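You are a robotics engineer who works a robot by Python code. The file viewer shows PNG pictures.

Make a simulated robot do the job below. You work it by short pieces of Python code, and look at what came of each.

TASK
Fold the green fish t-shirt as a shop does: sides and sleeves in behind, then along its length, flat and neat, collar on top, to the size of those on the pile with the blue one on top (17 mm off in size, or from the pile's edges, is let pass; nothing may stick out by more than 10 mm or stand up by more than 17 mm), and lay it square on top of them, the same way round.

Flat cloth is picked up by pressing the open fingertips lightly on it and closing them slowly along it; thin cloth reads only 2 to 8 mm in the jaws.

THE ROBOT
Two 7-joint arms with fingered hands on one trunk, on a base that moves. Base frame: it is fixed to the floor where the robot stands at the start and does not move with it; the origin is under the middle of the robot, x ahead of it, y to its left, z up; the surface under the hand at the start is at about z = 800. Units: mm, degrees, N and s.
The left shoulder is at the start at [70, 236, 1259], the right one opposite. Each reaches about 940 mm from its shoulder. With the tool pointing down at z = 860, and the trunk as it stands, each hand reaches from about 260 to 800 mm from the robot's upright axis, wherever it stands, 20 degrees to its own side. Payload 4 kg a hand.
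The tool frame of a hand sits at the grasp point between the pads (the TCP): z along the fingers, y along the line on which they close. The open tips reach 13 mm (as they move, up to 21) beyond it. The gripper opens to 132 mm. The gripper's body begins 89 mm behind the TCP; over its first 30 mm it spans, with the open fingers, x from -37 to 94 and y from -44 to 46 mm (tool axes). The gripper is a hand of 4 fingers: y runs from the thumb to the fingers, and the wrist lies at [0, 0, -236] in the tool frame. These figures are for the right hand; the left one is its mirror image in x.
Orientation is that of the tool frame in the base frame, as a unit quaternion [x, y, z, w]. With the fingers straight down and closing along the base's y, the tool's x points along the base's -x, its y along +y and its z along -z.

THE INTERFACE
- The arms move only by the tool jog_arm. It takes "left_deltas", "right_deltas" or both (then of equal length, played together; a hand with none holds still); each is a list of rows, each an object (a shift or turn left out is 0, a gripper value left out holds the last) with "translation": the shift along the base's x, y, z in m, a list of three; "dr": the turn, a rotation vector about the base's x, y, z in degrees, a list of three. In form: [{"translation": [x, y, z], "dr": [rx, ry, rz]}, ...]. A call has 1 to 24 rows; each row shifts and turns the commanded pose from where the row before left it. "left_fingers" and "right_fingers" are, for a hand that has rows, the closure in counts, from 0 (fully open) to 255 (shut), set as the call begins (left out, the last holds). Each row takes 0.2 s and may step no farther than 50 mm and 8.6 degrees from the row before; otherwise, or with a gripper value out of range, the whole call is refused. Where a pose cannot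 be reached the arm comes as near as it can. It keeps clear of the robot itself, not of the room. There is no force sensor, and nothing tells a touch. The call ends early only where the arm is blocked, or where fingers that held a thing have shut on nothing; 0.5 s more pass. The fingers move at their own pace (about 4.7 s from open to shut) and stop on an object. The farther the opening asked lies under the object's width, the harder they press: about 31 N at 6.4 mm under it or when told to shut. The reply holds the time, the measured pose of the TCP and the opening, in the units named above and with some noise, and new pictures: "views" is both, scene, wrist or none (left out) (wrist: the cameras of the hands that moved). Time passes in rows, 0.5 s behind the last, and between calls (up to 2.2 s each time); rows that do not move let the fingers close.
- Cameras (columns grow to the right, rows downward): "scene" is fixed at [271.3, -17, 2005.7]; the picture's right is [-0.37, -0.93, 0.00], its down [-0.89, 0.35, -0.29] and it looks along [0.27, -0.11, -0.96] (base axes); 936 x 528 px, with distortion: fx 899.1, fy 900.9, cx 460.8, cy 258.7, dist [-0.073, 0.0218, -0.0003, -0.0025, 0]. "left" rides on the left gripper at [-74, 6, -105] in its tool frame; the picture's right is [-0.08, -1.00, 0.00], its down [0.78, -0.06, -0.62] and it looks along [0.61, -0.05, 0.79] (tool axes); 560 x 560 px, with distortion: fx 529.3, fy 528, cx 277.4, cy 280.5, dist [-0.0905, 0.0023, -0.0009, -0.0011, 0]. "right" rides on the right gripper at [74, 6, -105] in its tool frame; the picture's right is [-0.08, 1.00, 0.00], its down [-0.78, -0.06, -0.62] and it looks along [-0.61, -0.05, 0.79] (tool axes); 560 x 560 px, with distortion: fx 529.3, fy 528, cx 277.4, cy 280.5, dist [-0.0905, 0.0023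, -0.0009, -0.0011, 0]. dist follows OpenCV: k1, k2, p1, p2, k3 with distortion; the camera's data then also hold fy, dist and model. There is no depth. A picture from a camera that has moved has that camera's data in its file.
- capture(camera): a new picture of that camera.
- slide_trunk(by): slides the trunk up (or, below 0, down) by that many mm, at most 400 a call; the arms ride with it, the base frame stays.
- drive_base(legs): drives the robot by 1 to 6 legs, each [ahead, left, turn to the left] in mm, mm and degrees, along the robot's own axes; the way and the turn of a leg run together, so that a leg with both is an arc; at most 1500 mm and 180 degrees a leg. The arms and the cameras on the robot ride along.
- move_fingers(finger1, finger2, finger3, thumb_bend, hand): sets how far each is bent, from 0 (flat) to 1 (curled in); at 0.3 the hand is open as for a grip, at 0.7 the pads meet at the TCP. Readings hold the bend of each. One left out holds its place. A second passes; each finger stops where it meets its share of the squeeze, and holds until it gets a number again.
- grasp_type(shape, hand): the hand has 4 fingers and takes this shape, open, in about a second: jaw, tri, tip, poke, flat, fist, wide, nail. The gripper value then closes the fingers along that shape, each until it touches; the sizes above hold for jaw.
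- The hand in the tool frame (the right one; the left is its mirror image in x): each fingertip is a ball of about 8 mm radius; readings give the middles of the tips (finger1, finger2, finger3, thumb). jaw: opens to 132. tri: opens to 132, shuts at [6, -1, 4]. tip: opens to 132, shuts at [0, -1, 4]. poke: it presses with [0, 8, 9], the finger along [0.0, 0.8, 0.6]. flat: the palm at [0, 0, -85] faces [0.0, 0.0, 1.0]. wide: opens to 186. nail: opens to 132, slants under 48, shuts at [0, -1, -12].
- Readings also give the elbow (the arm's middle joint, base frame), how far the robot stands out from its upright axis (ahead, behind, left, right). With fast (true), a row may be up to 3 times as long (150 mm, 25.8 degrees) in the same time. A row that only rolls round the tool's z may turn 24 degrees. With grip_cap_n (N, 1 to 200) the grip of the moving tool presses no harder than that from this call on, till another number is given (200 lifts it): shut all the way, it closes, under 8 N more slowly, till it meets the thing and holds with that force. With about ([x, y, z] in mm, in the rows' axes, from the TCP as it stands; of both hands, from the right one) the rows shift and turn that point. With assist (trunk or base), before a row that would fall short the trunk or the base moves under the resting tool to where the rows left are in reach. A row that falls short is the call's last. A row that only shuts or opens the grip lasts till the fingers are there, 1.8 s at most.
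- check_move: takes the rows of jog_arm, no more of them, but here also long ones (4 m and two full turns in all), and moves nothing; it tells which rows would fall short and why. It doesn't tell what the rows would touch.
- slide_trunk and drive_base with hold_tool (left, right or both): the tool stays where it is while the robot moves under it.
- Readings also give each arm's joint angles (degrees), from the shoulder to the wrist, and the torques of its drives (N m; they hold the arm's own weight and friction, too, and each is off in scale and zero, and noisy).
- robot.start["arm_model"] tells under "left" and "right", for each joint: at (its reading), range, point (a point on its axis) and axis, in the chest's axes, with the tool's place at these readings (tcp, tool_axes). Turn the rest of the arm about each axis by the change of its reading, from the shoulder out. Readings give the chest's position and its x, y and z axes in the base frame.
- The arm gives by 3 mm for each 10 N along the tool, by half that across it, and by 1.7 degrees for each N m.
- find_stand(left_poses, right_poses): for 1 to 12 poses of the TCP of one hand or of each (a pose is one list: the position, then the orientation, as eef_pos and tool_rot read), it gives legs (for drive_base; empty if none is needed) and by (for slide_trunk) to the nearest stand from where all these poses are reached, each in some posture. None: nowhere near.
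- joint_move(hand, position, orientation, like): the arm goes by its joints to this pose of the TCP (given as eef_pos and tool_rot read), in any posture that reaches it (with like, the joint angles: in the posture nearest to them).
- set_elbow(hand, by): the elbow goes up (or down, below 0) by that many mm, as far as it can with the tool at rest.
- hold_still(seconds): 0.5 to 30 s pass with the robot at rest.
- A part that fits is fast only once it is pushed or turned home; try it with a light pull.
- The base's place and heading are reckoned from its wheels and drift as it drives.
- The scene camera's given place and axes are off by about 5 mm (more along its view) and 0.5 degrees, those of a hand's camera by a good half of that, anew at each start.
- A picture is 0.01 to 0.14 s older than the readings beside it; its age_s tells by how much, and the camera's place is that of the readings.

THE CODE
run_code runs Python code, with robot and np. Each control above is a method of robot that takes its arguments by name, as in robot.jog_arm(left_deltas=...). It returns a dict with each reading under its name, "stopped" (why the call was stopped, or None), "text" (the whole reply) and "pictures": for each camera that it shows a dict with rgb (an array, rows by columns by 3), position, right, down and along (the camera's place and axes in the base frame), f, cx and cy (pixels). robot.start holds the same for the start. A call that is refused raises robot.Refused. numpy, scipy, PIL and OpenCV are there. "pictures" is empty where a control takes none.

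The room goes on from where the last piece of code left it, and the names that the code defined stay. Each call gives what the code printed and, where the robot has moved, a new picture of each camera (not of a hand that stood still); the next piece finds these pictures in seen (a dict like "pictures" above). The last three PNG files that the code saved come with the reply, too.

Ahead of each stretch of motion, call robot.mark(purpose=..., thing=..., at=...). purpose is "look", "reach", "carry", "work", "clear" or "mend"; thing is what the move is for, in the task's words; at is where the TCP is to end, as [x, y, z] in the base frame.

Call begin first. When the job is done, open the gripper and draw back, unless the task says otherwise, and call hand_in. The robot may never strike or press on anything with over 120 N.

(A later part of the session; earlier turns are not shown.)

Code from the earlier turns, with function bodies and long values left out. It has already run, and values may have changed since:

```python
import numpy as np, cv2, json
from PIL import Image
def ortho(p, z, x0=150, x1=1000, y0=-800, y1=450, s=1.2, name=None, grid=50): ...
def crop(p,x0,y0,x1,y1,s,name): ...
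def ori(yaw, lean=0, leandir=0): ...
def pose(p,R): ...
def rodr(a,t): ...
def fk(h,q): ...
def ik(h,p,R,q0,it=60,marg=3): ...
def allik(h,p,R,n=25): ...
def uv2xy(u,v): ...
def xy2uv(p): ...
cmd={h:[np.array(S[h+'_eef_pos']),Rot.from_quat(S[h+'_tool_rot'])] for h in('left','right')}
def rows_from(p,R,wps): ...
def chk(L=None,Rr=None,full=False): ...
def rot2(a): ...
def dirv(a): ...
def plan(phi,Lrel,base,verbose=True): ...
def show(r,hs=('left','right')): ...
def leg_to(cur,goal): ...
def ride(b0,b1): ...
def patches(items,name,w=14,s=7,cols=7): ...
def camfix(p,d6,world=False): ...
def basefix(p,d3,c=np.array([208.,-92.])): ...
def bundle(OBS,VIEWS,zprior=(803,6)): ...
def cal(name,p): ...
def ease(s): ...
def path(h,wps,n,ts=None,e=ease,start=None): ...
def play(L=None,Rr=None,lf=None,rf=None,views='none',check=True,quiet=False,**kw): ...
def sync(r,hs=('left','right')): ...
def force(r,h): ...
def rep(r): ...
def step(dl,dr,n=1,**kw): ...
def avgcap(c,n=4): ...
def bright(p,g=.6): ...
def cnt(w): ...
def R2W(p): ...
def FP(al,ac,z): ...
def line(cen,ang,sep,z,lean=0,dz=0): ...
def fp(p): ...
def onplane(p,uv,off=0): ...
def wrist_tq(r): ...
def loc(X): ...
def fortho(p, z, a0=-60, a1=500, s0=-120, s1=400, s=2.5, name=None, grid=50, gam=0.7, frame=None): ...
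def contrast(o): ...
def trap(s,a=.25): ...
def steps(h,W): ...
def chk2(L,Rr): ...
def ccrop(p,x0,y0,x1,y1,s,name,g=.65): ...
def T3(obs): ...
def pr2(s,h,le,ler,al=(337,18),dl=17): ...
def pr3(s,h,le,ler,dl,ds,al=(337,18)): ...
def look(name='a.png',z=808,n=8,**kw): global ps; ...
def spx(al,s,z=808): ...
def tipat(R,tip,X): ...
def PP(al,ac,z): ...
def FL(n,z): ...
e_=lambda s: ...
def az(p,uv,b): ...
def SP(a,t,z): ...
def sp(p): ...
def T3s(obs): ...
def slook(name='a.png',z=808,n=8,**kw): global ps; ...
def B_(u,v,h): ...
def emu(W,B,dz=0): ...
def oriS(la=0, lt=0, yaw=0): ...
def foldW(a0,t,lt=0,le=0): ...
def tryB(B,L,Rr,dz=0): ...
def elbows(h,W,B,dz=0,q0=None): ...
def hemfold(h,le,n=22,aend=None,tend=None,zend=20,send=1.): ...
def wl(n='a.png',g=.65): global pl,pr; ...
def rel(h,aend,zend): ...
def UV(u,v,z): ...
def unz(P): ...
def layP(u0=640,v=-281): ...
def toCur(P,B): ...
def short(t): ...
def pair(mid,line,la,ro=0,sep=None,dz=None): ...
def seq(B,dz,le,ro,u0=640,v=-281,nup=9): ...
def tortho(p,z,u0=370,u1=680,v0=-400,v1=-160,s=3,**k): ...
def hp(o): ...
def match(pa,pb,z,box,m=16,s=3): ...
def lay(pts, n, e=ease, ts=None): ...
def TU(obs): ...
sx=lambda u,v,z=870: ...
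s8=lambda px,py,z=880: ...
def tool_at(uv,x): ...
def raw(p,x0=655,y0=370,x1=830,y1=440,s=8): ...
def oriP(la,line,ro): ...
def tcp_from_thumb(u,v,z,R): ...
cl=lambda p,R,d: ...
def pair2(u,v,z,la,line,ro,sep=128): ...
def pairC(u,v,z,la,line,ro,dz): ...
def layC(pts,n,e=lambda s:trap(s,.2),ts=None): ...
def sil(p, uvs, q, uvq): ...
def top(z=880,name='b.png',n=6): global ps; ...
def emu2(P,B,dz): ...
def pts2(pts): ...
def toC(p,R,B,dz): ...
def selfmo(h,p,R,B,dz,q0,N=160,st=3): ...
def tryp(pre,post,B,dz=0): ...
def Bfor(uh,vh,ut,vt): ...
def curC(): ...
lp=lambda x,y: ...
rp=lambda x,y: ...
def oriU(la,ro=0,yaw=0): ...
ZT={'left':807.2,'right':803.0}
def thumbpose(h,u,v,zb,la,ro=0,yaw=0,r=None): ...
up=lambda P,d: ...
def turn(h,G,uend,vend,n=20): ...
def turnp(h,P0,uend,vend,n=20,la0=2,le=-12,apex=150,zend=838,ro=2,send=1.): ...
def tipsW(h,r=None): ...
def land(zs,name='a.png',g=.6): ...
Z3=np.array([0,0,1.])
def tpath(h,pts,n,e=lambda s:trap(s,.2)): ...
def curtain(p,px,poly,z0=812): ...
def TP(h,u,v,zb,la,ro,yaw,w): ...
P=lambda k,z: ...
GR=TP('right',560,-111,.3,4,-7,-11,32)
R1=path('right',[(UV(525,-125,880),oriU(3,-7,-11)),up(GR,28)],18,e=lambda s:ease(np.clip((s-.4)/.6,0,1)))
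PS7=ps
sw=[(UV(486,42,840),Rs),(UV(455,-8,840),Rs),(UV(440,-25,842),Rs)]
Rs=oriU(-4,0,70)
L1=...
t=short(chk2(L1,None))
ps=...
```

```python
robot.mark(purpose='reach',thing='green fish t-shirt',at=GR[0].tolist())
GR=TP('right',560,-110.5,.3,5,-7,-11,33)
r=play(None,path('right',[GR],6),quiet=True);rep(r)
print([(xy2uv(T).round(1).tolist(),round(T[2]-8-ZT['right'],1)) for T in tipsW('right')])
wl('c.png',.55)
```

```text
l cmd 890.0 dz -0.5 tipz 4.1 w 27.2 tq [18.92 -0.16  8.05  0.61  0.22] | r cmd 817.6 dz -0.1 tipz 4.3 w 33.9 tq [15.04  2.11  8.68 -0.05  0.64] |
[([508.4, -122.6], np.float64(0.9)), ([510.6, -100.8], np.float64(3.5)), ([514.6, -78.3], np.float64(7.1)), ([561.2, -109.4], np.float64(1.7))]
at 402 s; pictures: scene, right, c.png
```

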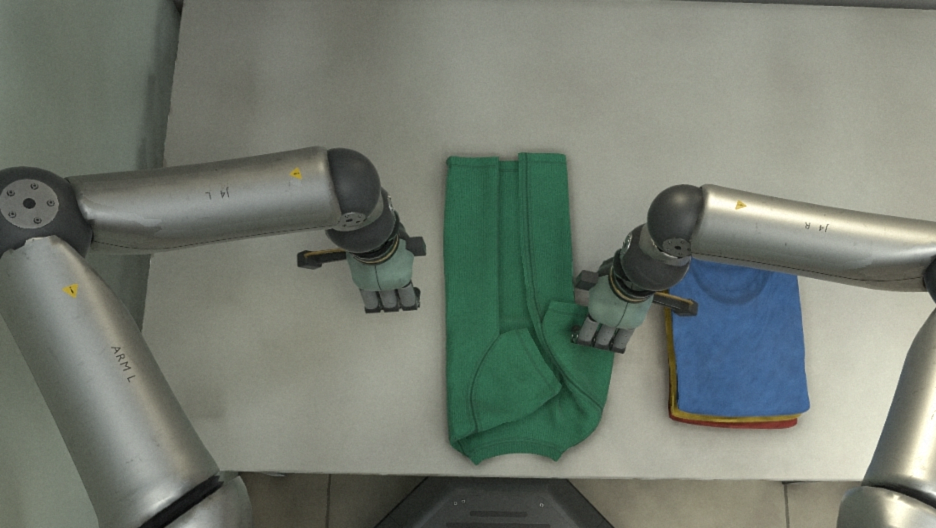

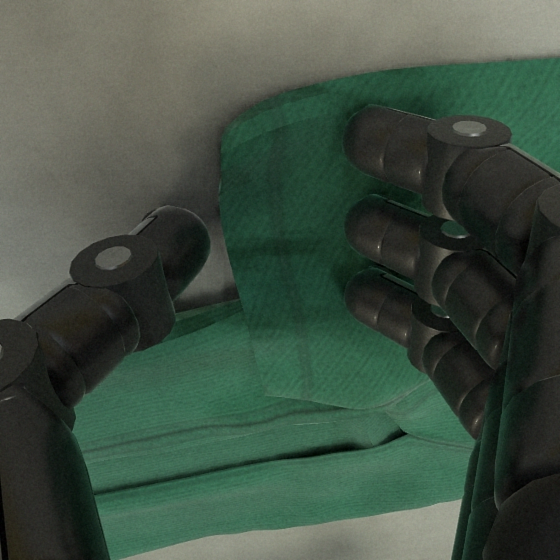

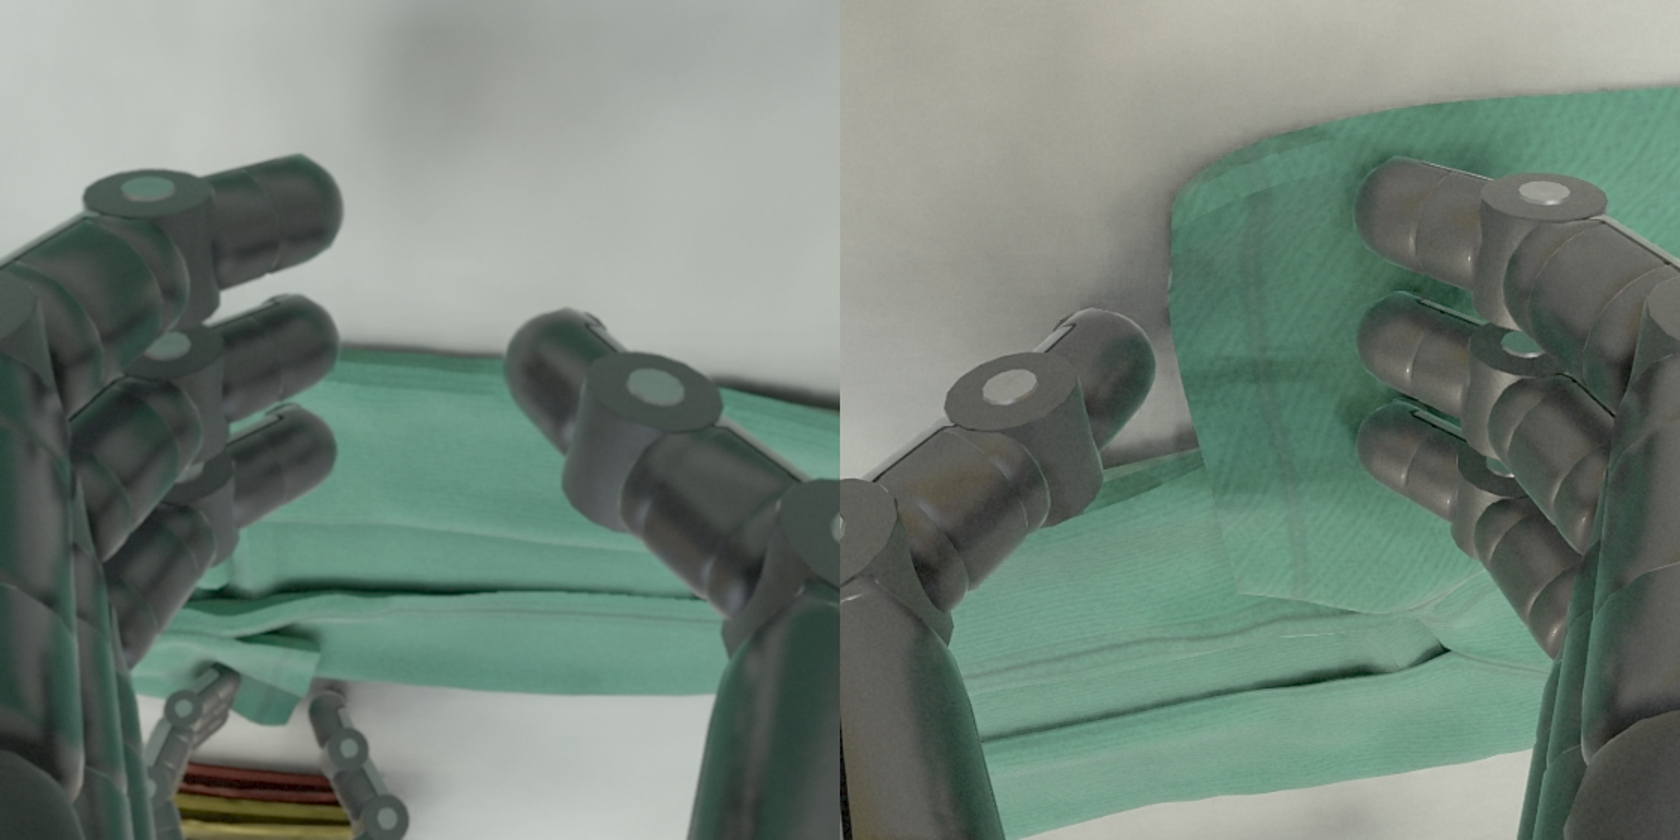

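```python
pa=cmd['right'][0].copy();Ra=cmd['right'][1];dn=-np.r_[dirv(-10-22.5),0]
Rc=[(pa-Z3*1.2+dn*10*min(1,i/6),Ra) for i in range(9)]
robot.mark(purpose='mend',thing='green fish t-shirt',at=UV(441,37,843).tolist())
r=play(None,Rc,rf=255,check=False,quiet=True);print(r['right_fingertips'],r['right_gripper_width'],xy2uv(cmd['right'][0]))
if not r['stopped']:
    R1=path('right',[(UV(518,-98,842),oriU(3,-6,-15)),(UV(490,-66,872),oriU(0,-3,-42))],8)
    print(steps('right',R1));r=play(None,R1)
wl('c.png',.55)
```

```text
[[22.8, 0.9, 3.7], [0.8, 6.6, 7.0], [-22.9, -1.2, 4.0], [0.4, -9.9, 3.5]] 0.0 [ 524.8467276 -104.5613694]
(14, np.float64(7.8))
t 407.0 stopped None base [102.7, -40.5, -22.7] chest [109.9, -41.2, 1286.8]
  left [588.9, -66.2, 889.4] dcmd [-0.9 -0.5 -0.6] [0.1 0.1 0.2] w 27.2 q [102.7, 37.5, -123.5, 115.5, -56.8, -0.3, -11.8] elbow uv [472. 428.] 1334.1
  right [428.7, -247.6, 871.8] dcmd [ 1.3  0.9 -0.2] [0.1 0.2 0.2] w 0.0 q [89.9, 23.0, -110.4, 121.9, -70.5, -13.0, 47.2] elbow uv [ 513. -342.] 1275.0
at 407 s; pictures: scene, right, c.png
```

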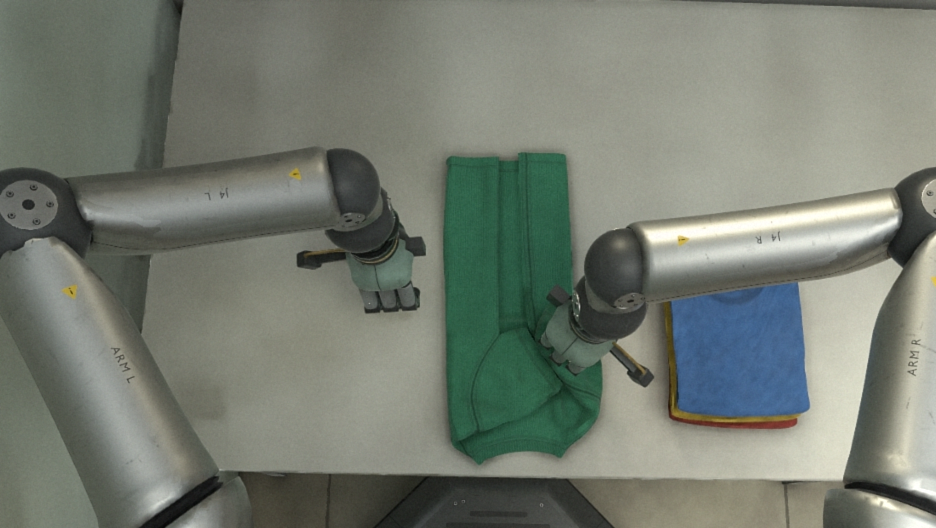

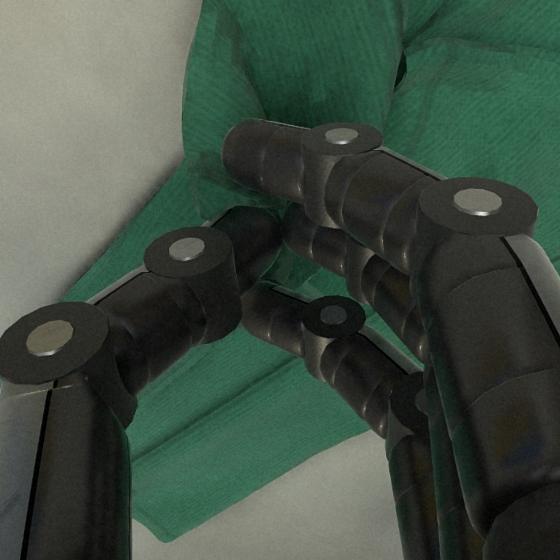

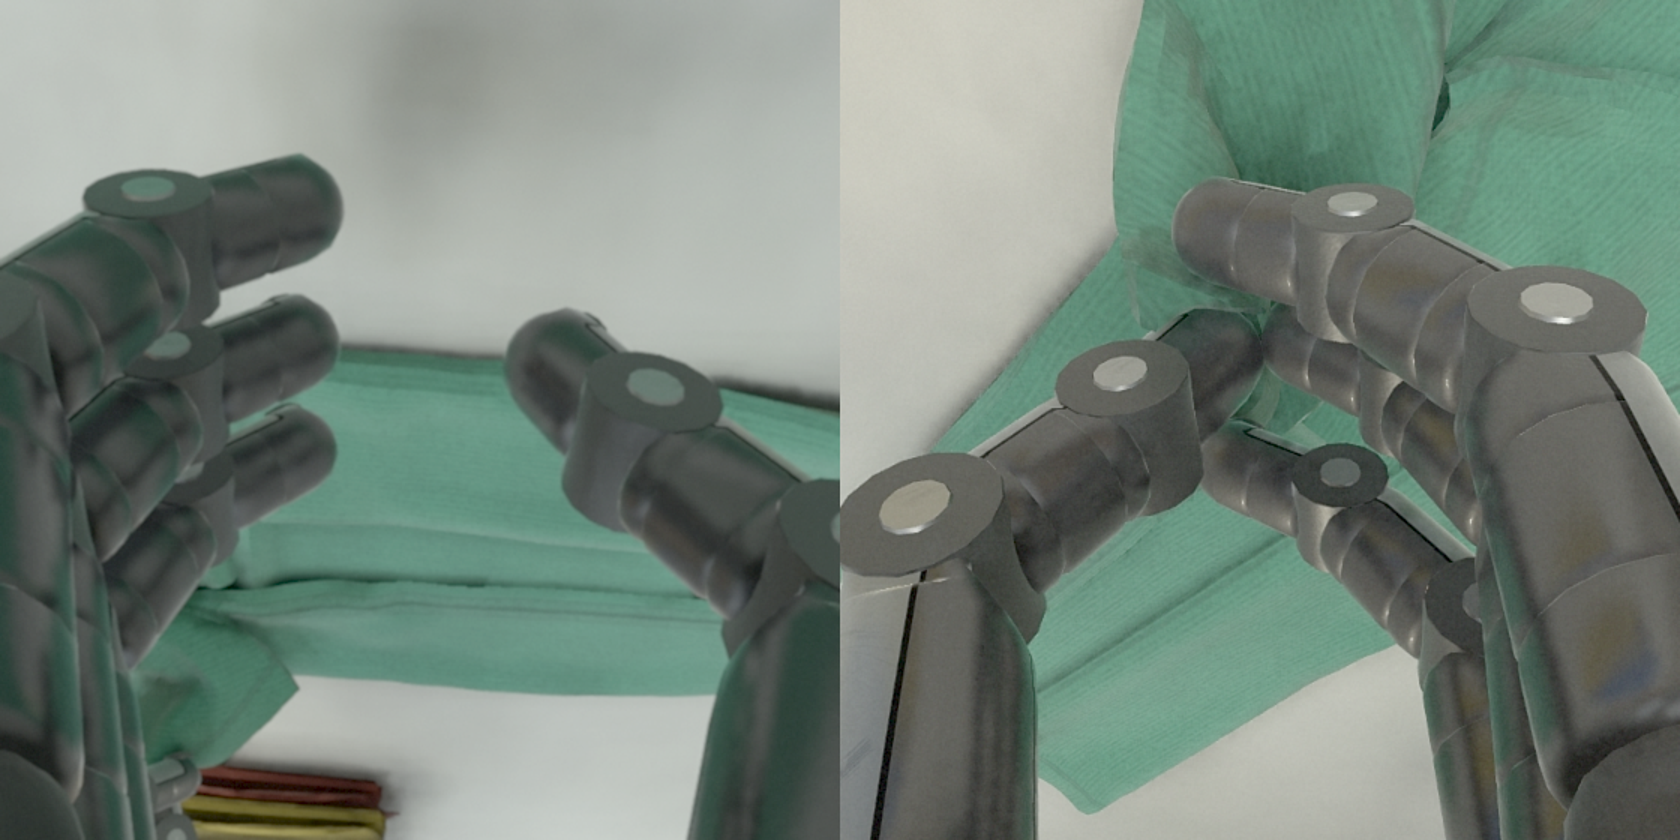

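```python
R1=path('right',[(UV(464,-16,884),oriU(-3,0,-78)),(UV(447,20,866),oriU(-7,0,-103)),(UV(441,33,843),oriU(-10,0,-114))],14,ts=[0,.48,.8,1],e=lambda s:trap(s,.2))
print(steps('right',R1),short(chk2(None,R1+[(UV(452,58,865),oriU(-8,0,-114))])))
r=play(None,R1)
wl('c.png',.55)
ps=cal('s',avgcap('scene',6))
Image.fromarray(contrast(tortho(ps,815,u0=310,u1=630,v0=-170,v1=170,s=3.2))).save('b.png')
```

```text
(13, np.float64(7.4)) every row is in reach
t 410.6 stopped None base [102.7, -40.5, -22.7] chest [110.2, -40.0, 1286.9]
  left [589.0, -65.8, 889.5] dcmd [-0.8 -0.1 -0.5] [0.1 0.1 0.2] w 27.2 q [102.7, 37.5, -123.5, 115.5, -56.8, -0.3, -11.8] elbow uv [472. 428.] 1335.0
  right [421.0, -137.9, 842.6] dcmd [ 0.9  0.4 -0.4] [-0.1 -0.  -0. ] w 0.0 q [93.0, -7.9, -118.2, 104.5, -68.5, 3.0, 133.2] elbow uv [ 522. -158.] 1290.0
at 411 s; pictures: scene, right, c.png, b.png
```

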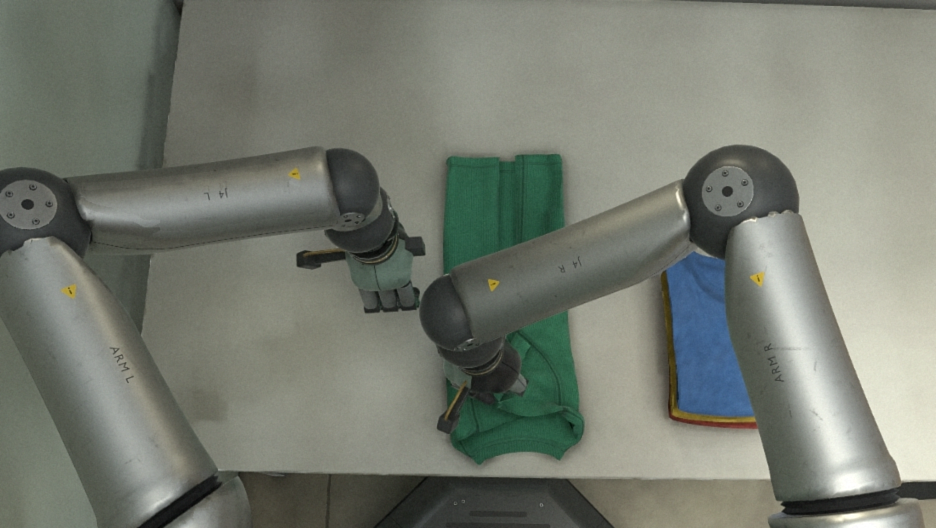

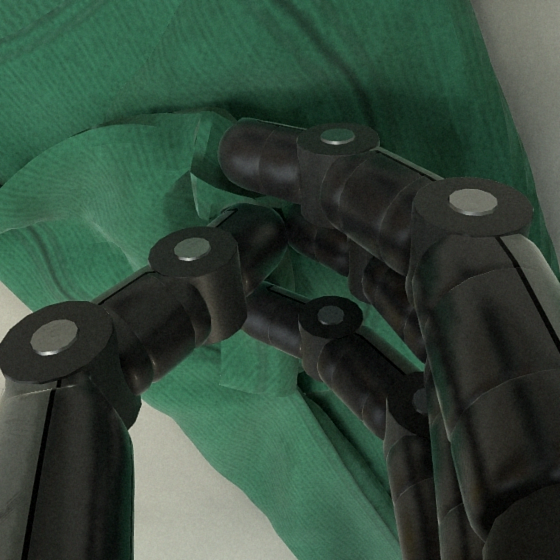

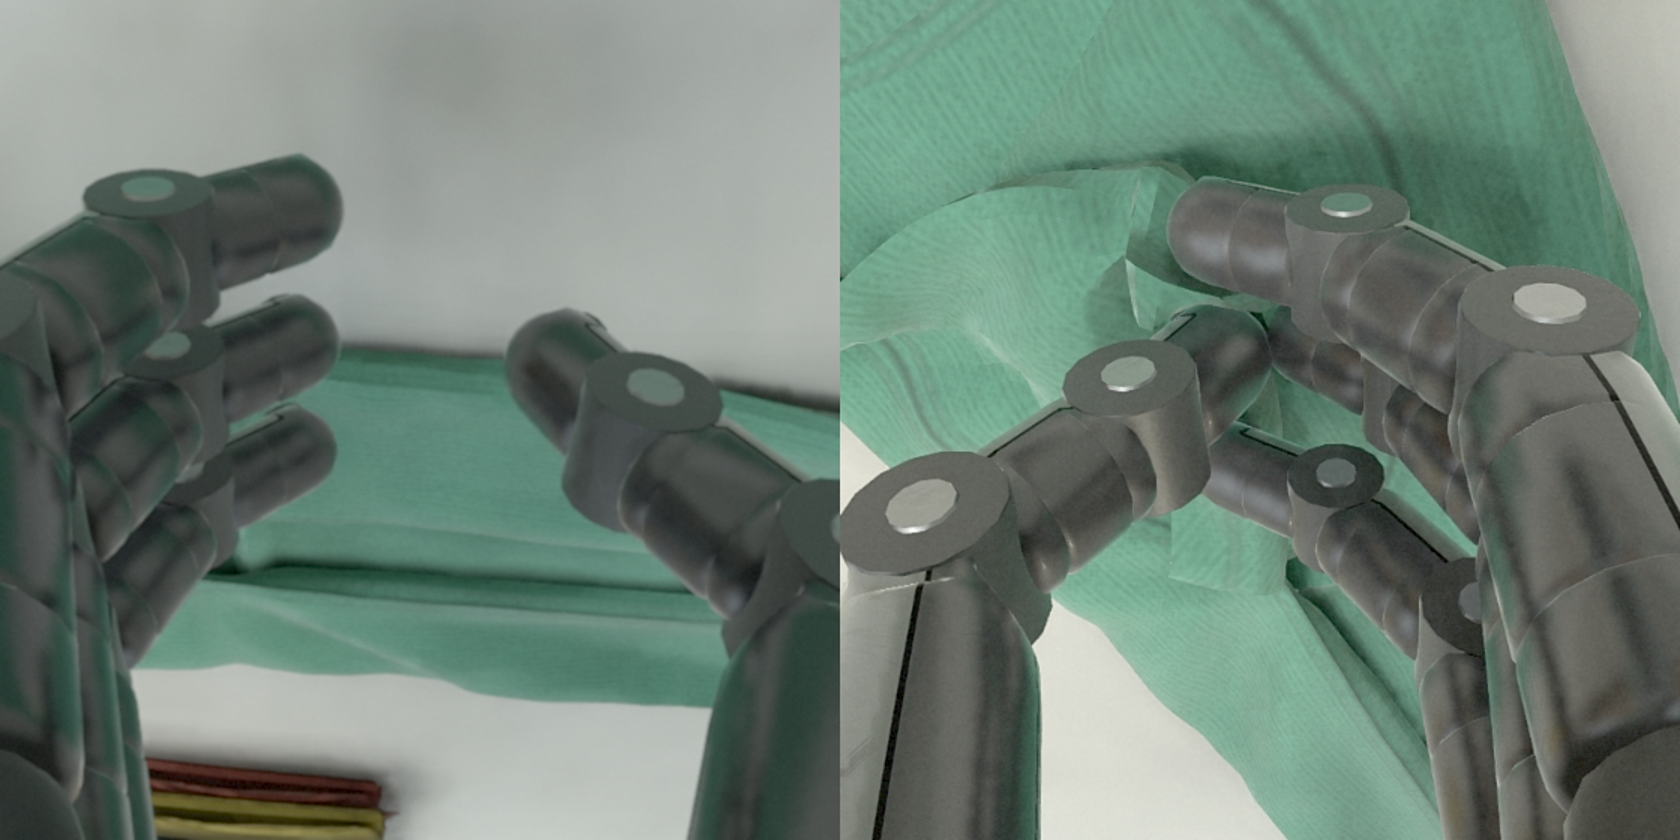

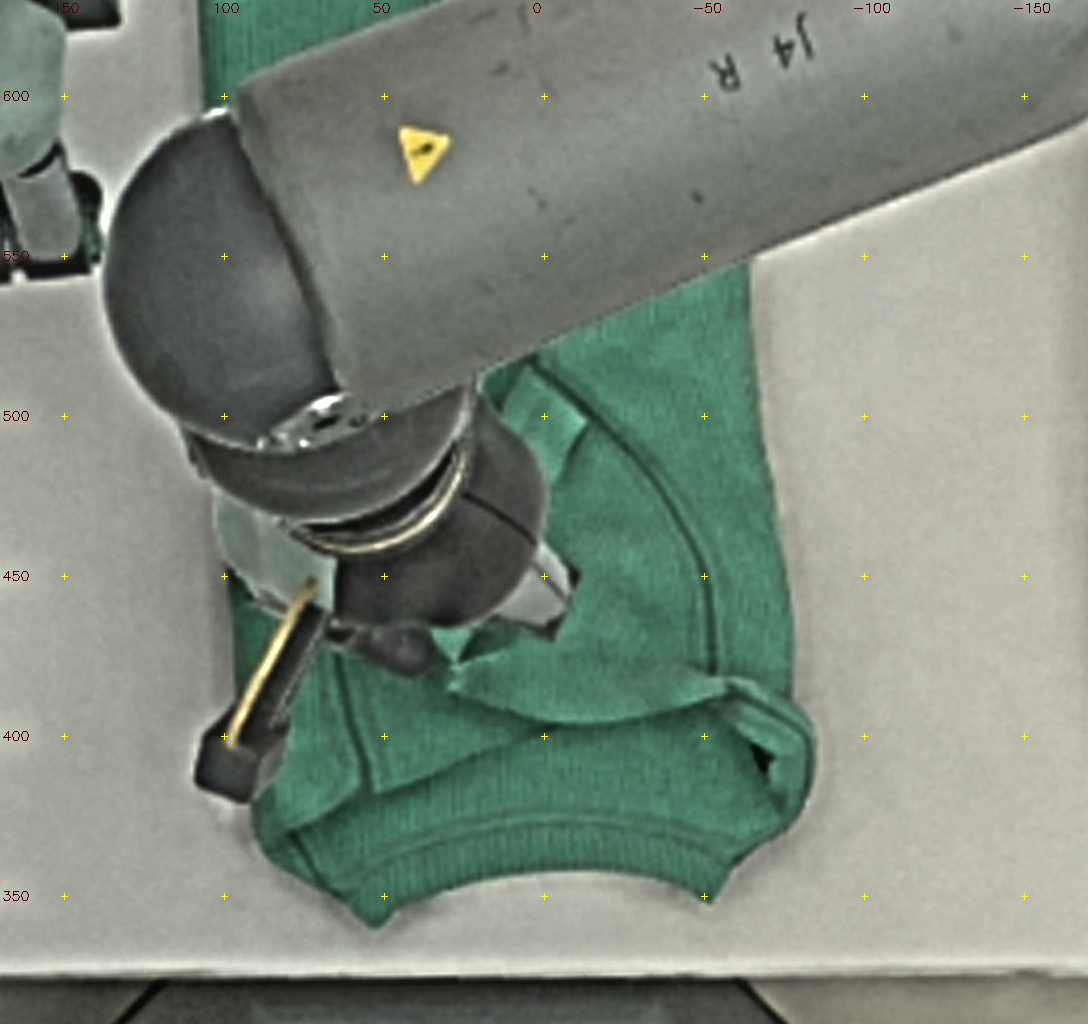

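```python
R1=path('right',[(UV(441,42,856),oriU(-11,0,-115)),(UV(443,51,850),oriU(-12,0,-116)),(UV(444,53,842),oriU(-12,0,-116))],8)
print(steps('right',R1),short(chk2(None,R1+[(UV(454,76,865),oriU(-8,0,-114))])))
r=play(None,R1)
wl('c.png',.55)
ps=cal('s',avgcap('scene',6))
Image.fromarray(contrast(tortho(ps,815,u0=310,u1=630,v0=-170,v1=170,s=3.2))).save('b.png')
```

```text
(7, np.float64(1.0)) every row is in reach
t 412.6 stopped None base [102.7, -40.5, -22.7] chest [110.3, -39.9, 1286.9]
  left [588.9, -65.9, 889.5] dcmd [-0.9 -0.2 -0.5] [0.2 0.2 0. ] w 27.2 q [102.7, 37.5, -123.5, 115.5, -56.8, -0.3, -11.8] elbow uv [473. 429.] 1335.0
  right [431.3, -120.9, 841.4] dcmd [ 0.8  0.  -0.6] [ 0.1 -0.  -0. ] w 0.0 q [92.0, -11.5, -117.5, 98.5, -70.1, 6.5, 133.1] elbow uv [ 517. -138.] 1283.8
at 413 s; pictures: scene, right, c.png, b.png
```

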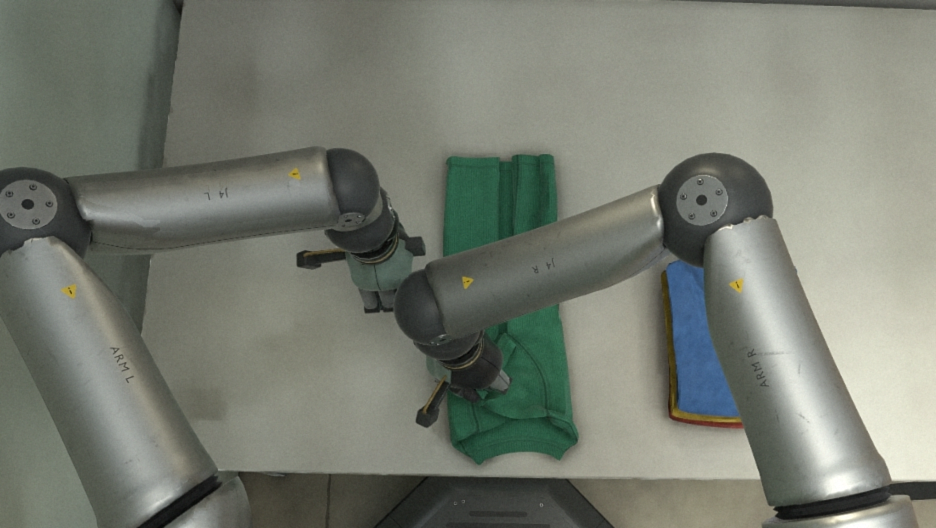

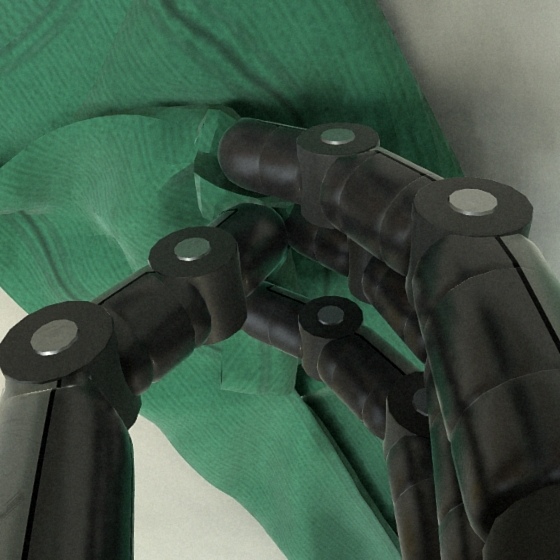

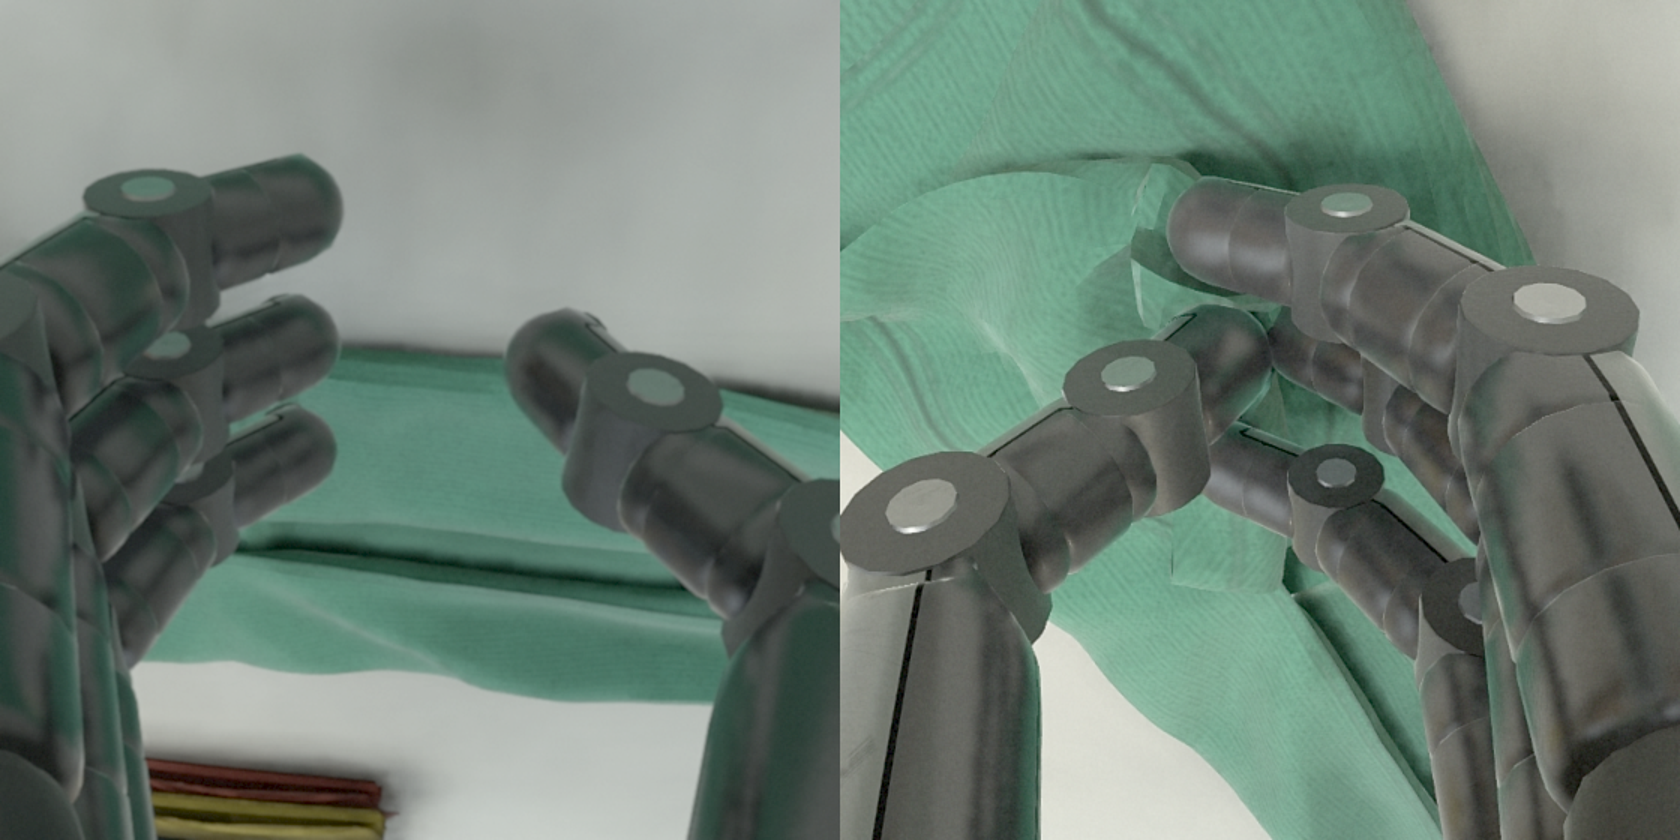

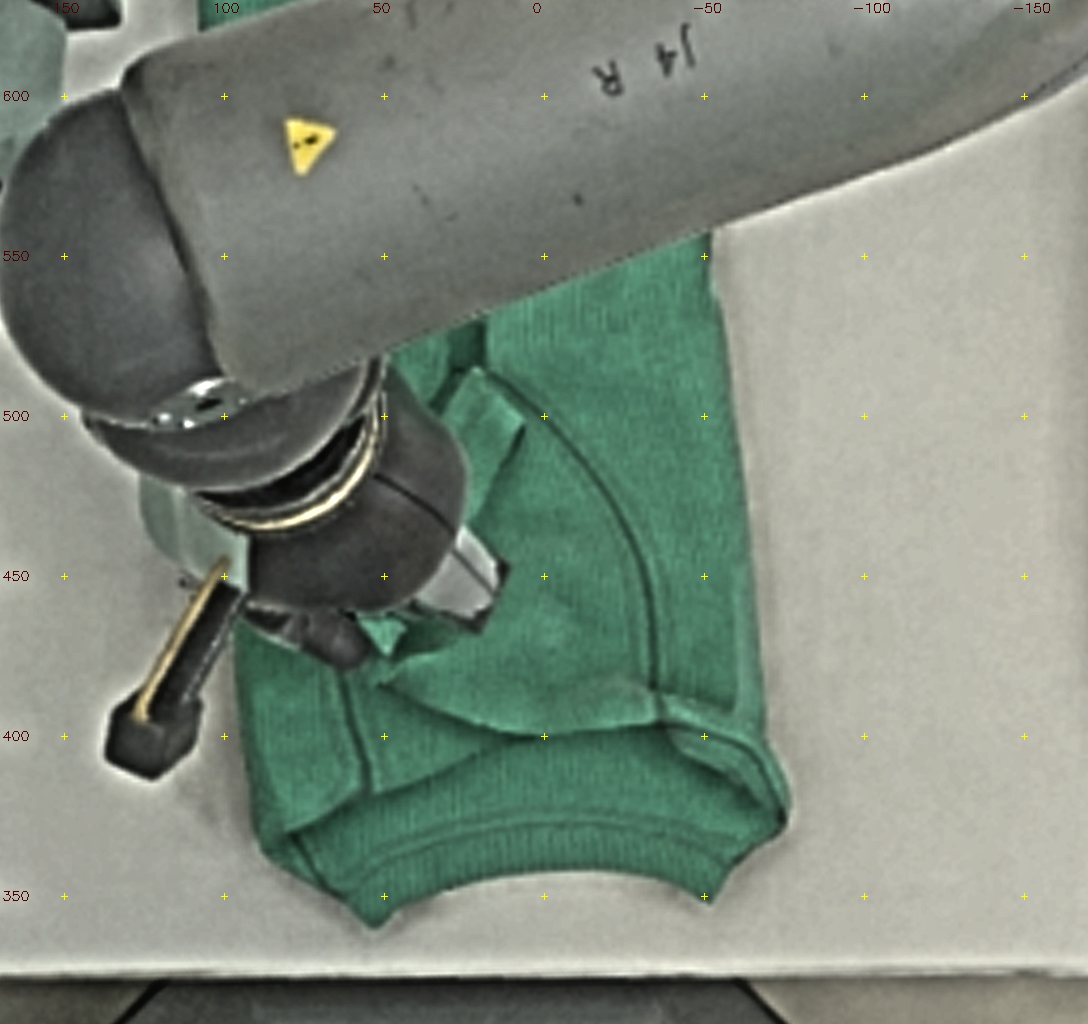

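```python
PS8=ps
R1=path('right',[(UV(449,42,841),oriU(-11,0,-115)),(UV(453,28,838),oriU(-10,0,-114))],8)
r=play(None,R1)
wl('c.png',.55)
ps=cal('s',avgcap('scene',6))
Image.fromarray(np.hstack([contrast(tortho(p_,812,u0=320,u1=810,v0=-120,v1=140,s=2.3)) for p_ in(PS7,PS8,ps)])).save('b.png')
```

```text
t 414.5 stopped None base [102.7, -40.5, -22.7] chest [110.2, -40.2, 1286.9]
  left [588.9, -65.9, 889.5] dcmd [-0.9 -0.2 -0.5] [0.1 0.1 0.2] w 27.2 q [102.7, 37.5, -123.5, 115.5, -56.8, -0.3, -11.8] elbow uv [472. 428.] 1335.1
  right [429.5, -147.9, 837.6] dcmd [ 0.3 -0.4 -0.4] [-0.   0.1  0.2] w 0.0 q [92.5, -6.8, -118.7, 102.9, -68.4, 3.1, 130.4] elbow uv [ 524. -165.] 1287.1
at 415 s; pictures: scene, right, c.png, b.png
```

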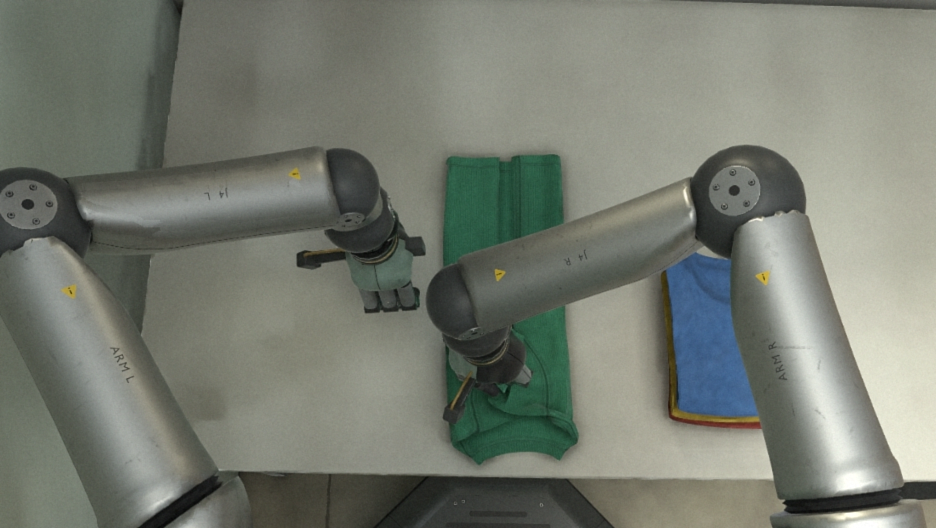

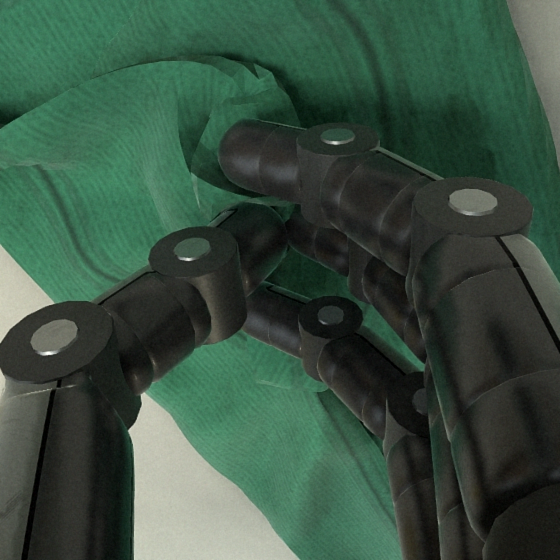

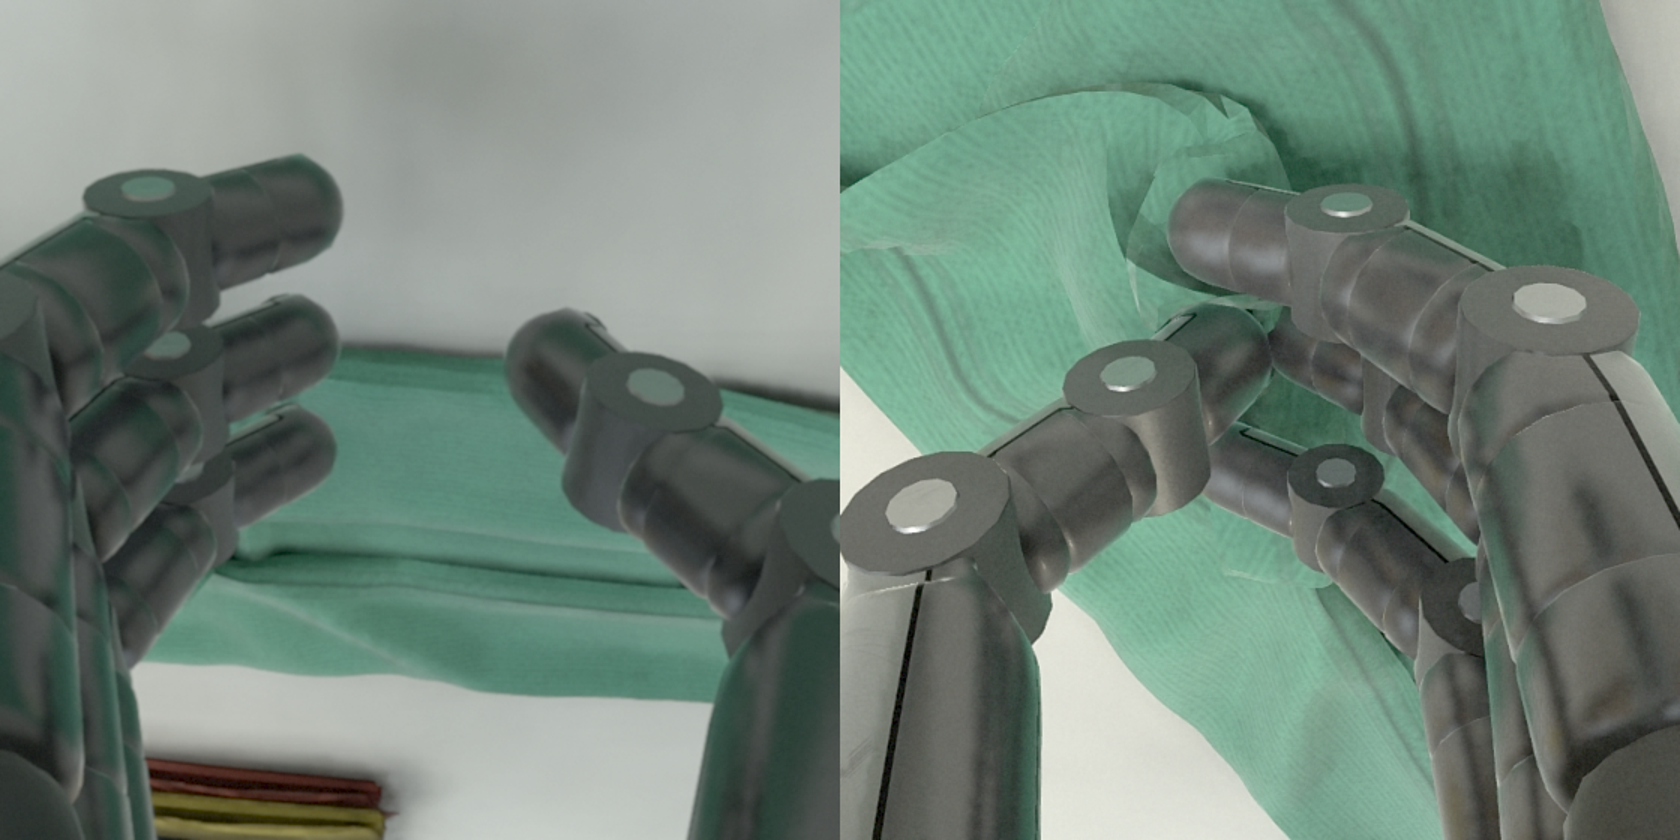

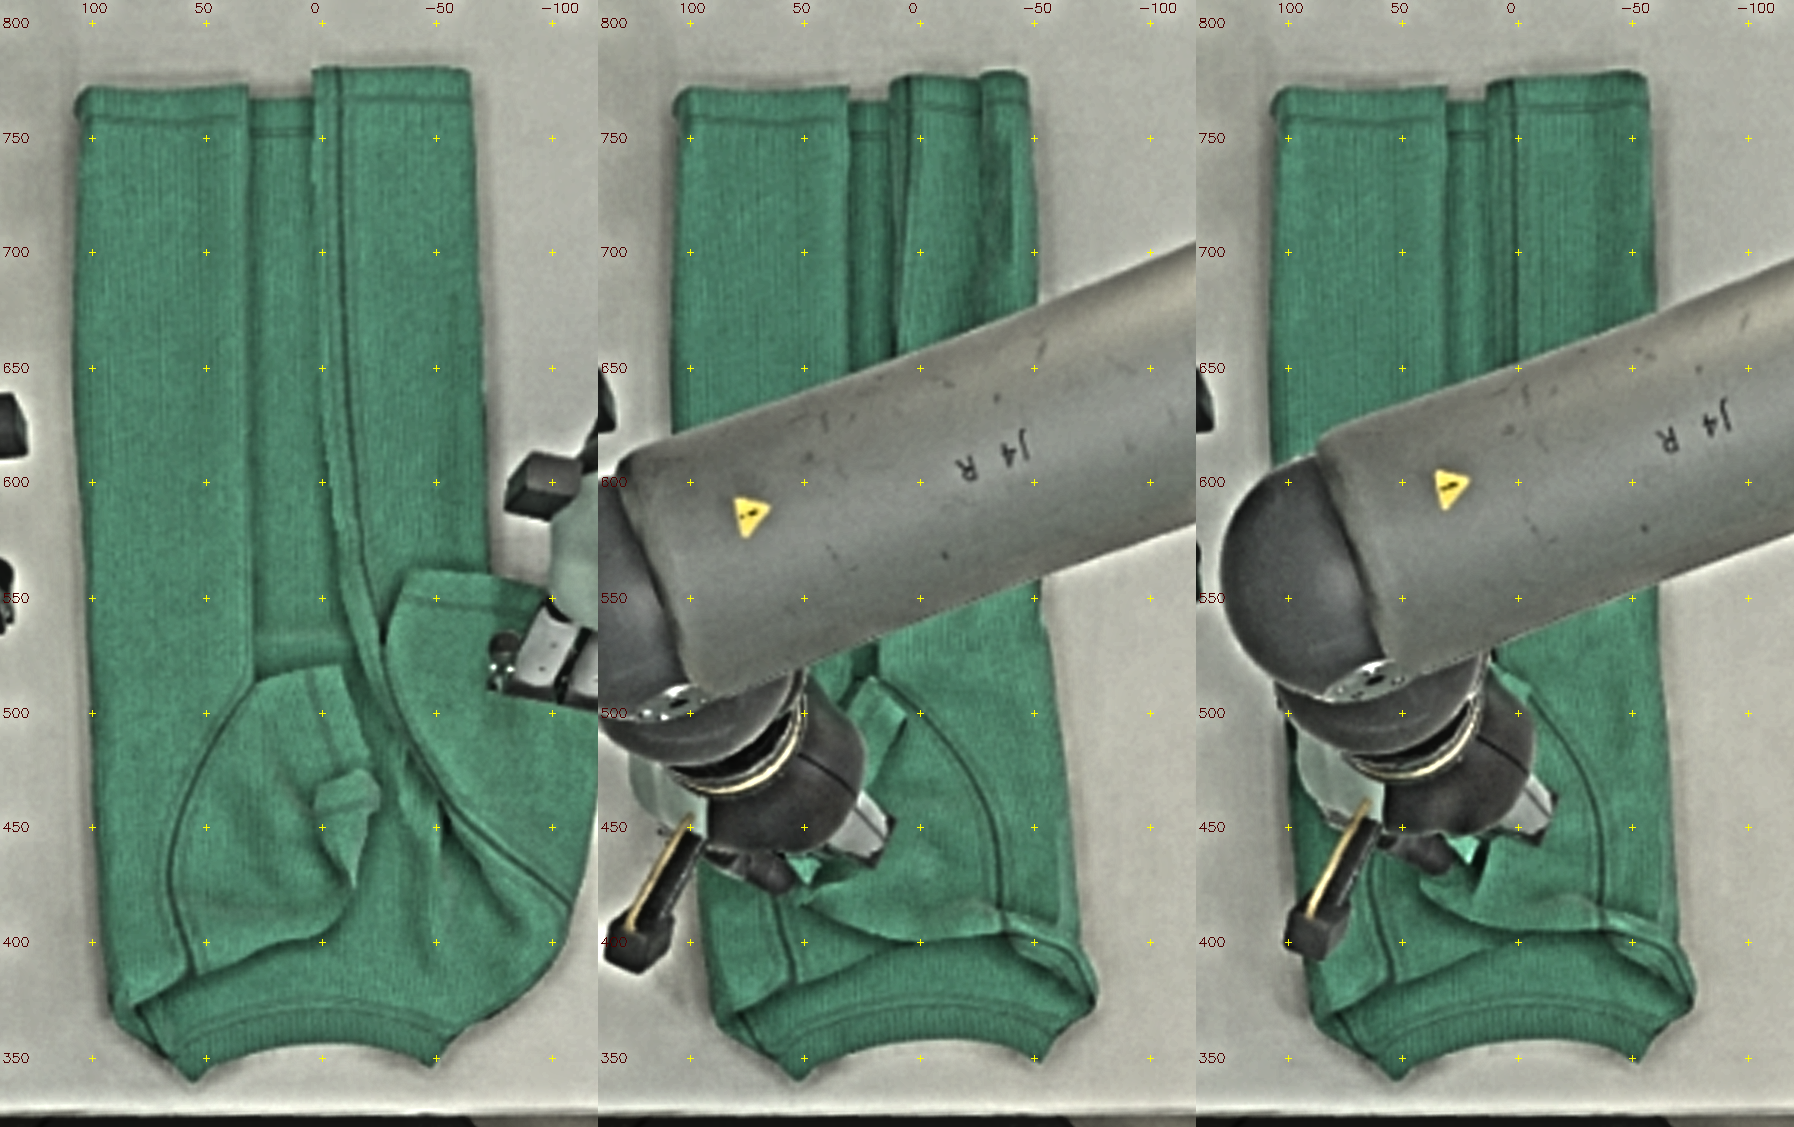

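```python
R1=path('right',[(UV(447,43,840),oriU(-9,0,-115)),(UV(449,52,841),oriU(-6,0,-115)),(UV(463,86,843),oriU(0,0,-115)),(UV(468,96,862),oriU(2,0,-113)),(UV(468,80,895),oriU(0,0,-100))],17,ts=[0,.12,.3,.66,.83,1],e=lambda s:trap(s,.1))
L1=path('left',[(UV(735,140,880),oriU(2,10,2))],17,e=lambda s:ease(np.clip(s/.6,0,1)))
t=short(chk2(L1,R1));print(steps('left',L1),steps('right',R1),t)
if t.startswith('every'):
    robot.mark(purpose='clear',thing='green fish t-shirt',at=R1[-1][0].tolist())
    r=play(L1,R1,lf=cnt(40),rf=cnt(26))
    wl('c.png',.55)
```

```text
(24, np.float64(0.6)) (14, np.float64(5.6)) every row is in reach
t 418.5 stopped None base [102.7, -40.5, -22.7] chest [110.7, -40.7, 1287.2]
  left [732.6, -152.3, 879.0] dcmd [-0.  -0.4 -1. ] [-0. -0. -0.] w 40.6 q [96.8, 21.3, -123.3, 73.2, -54.0, 21.3, -30.3] elbow uv [516. 339.] 1309.9
  right [464.3, -105.2, 895.3] dcmd [ 1.3 -0.   0.3] [ 0.1  0.1 -0.1] w 26.4 q [99.5, -5.8, -113.1, 107.6, -64.3, 1.8, 120.5] elbow uv [ 522. -170.] 1331.9
at 418 s; pictures: scene, right, left, c.png
```

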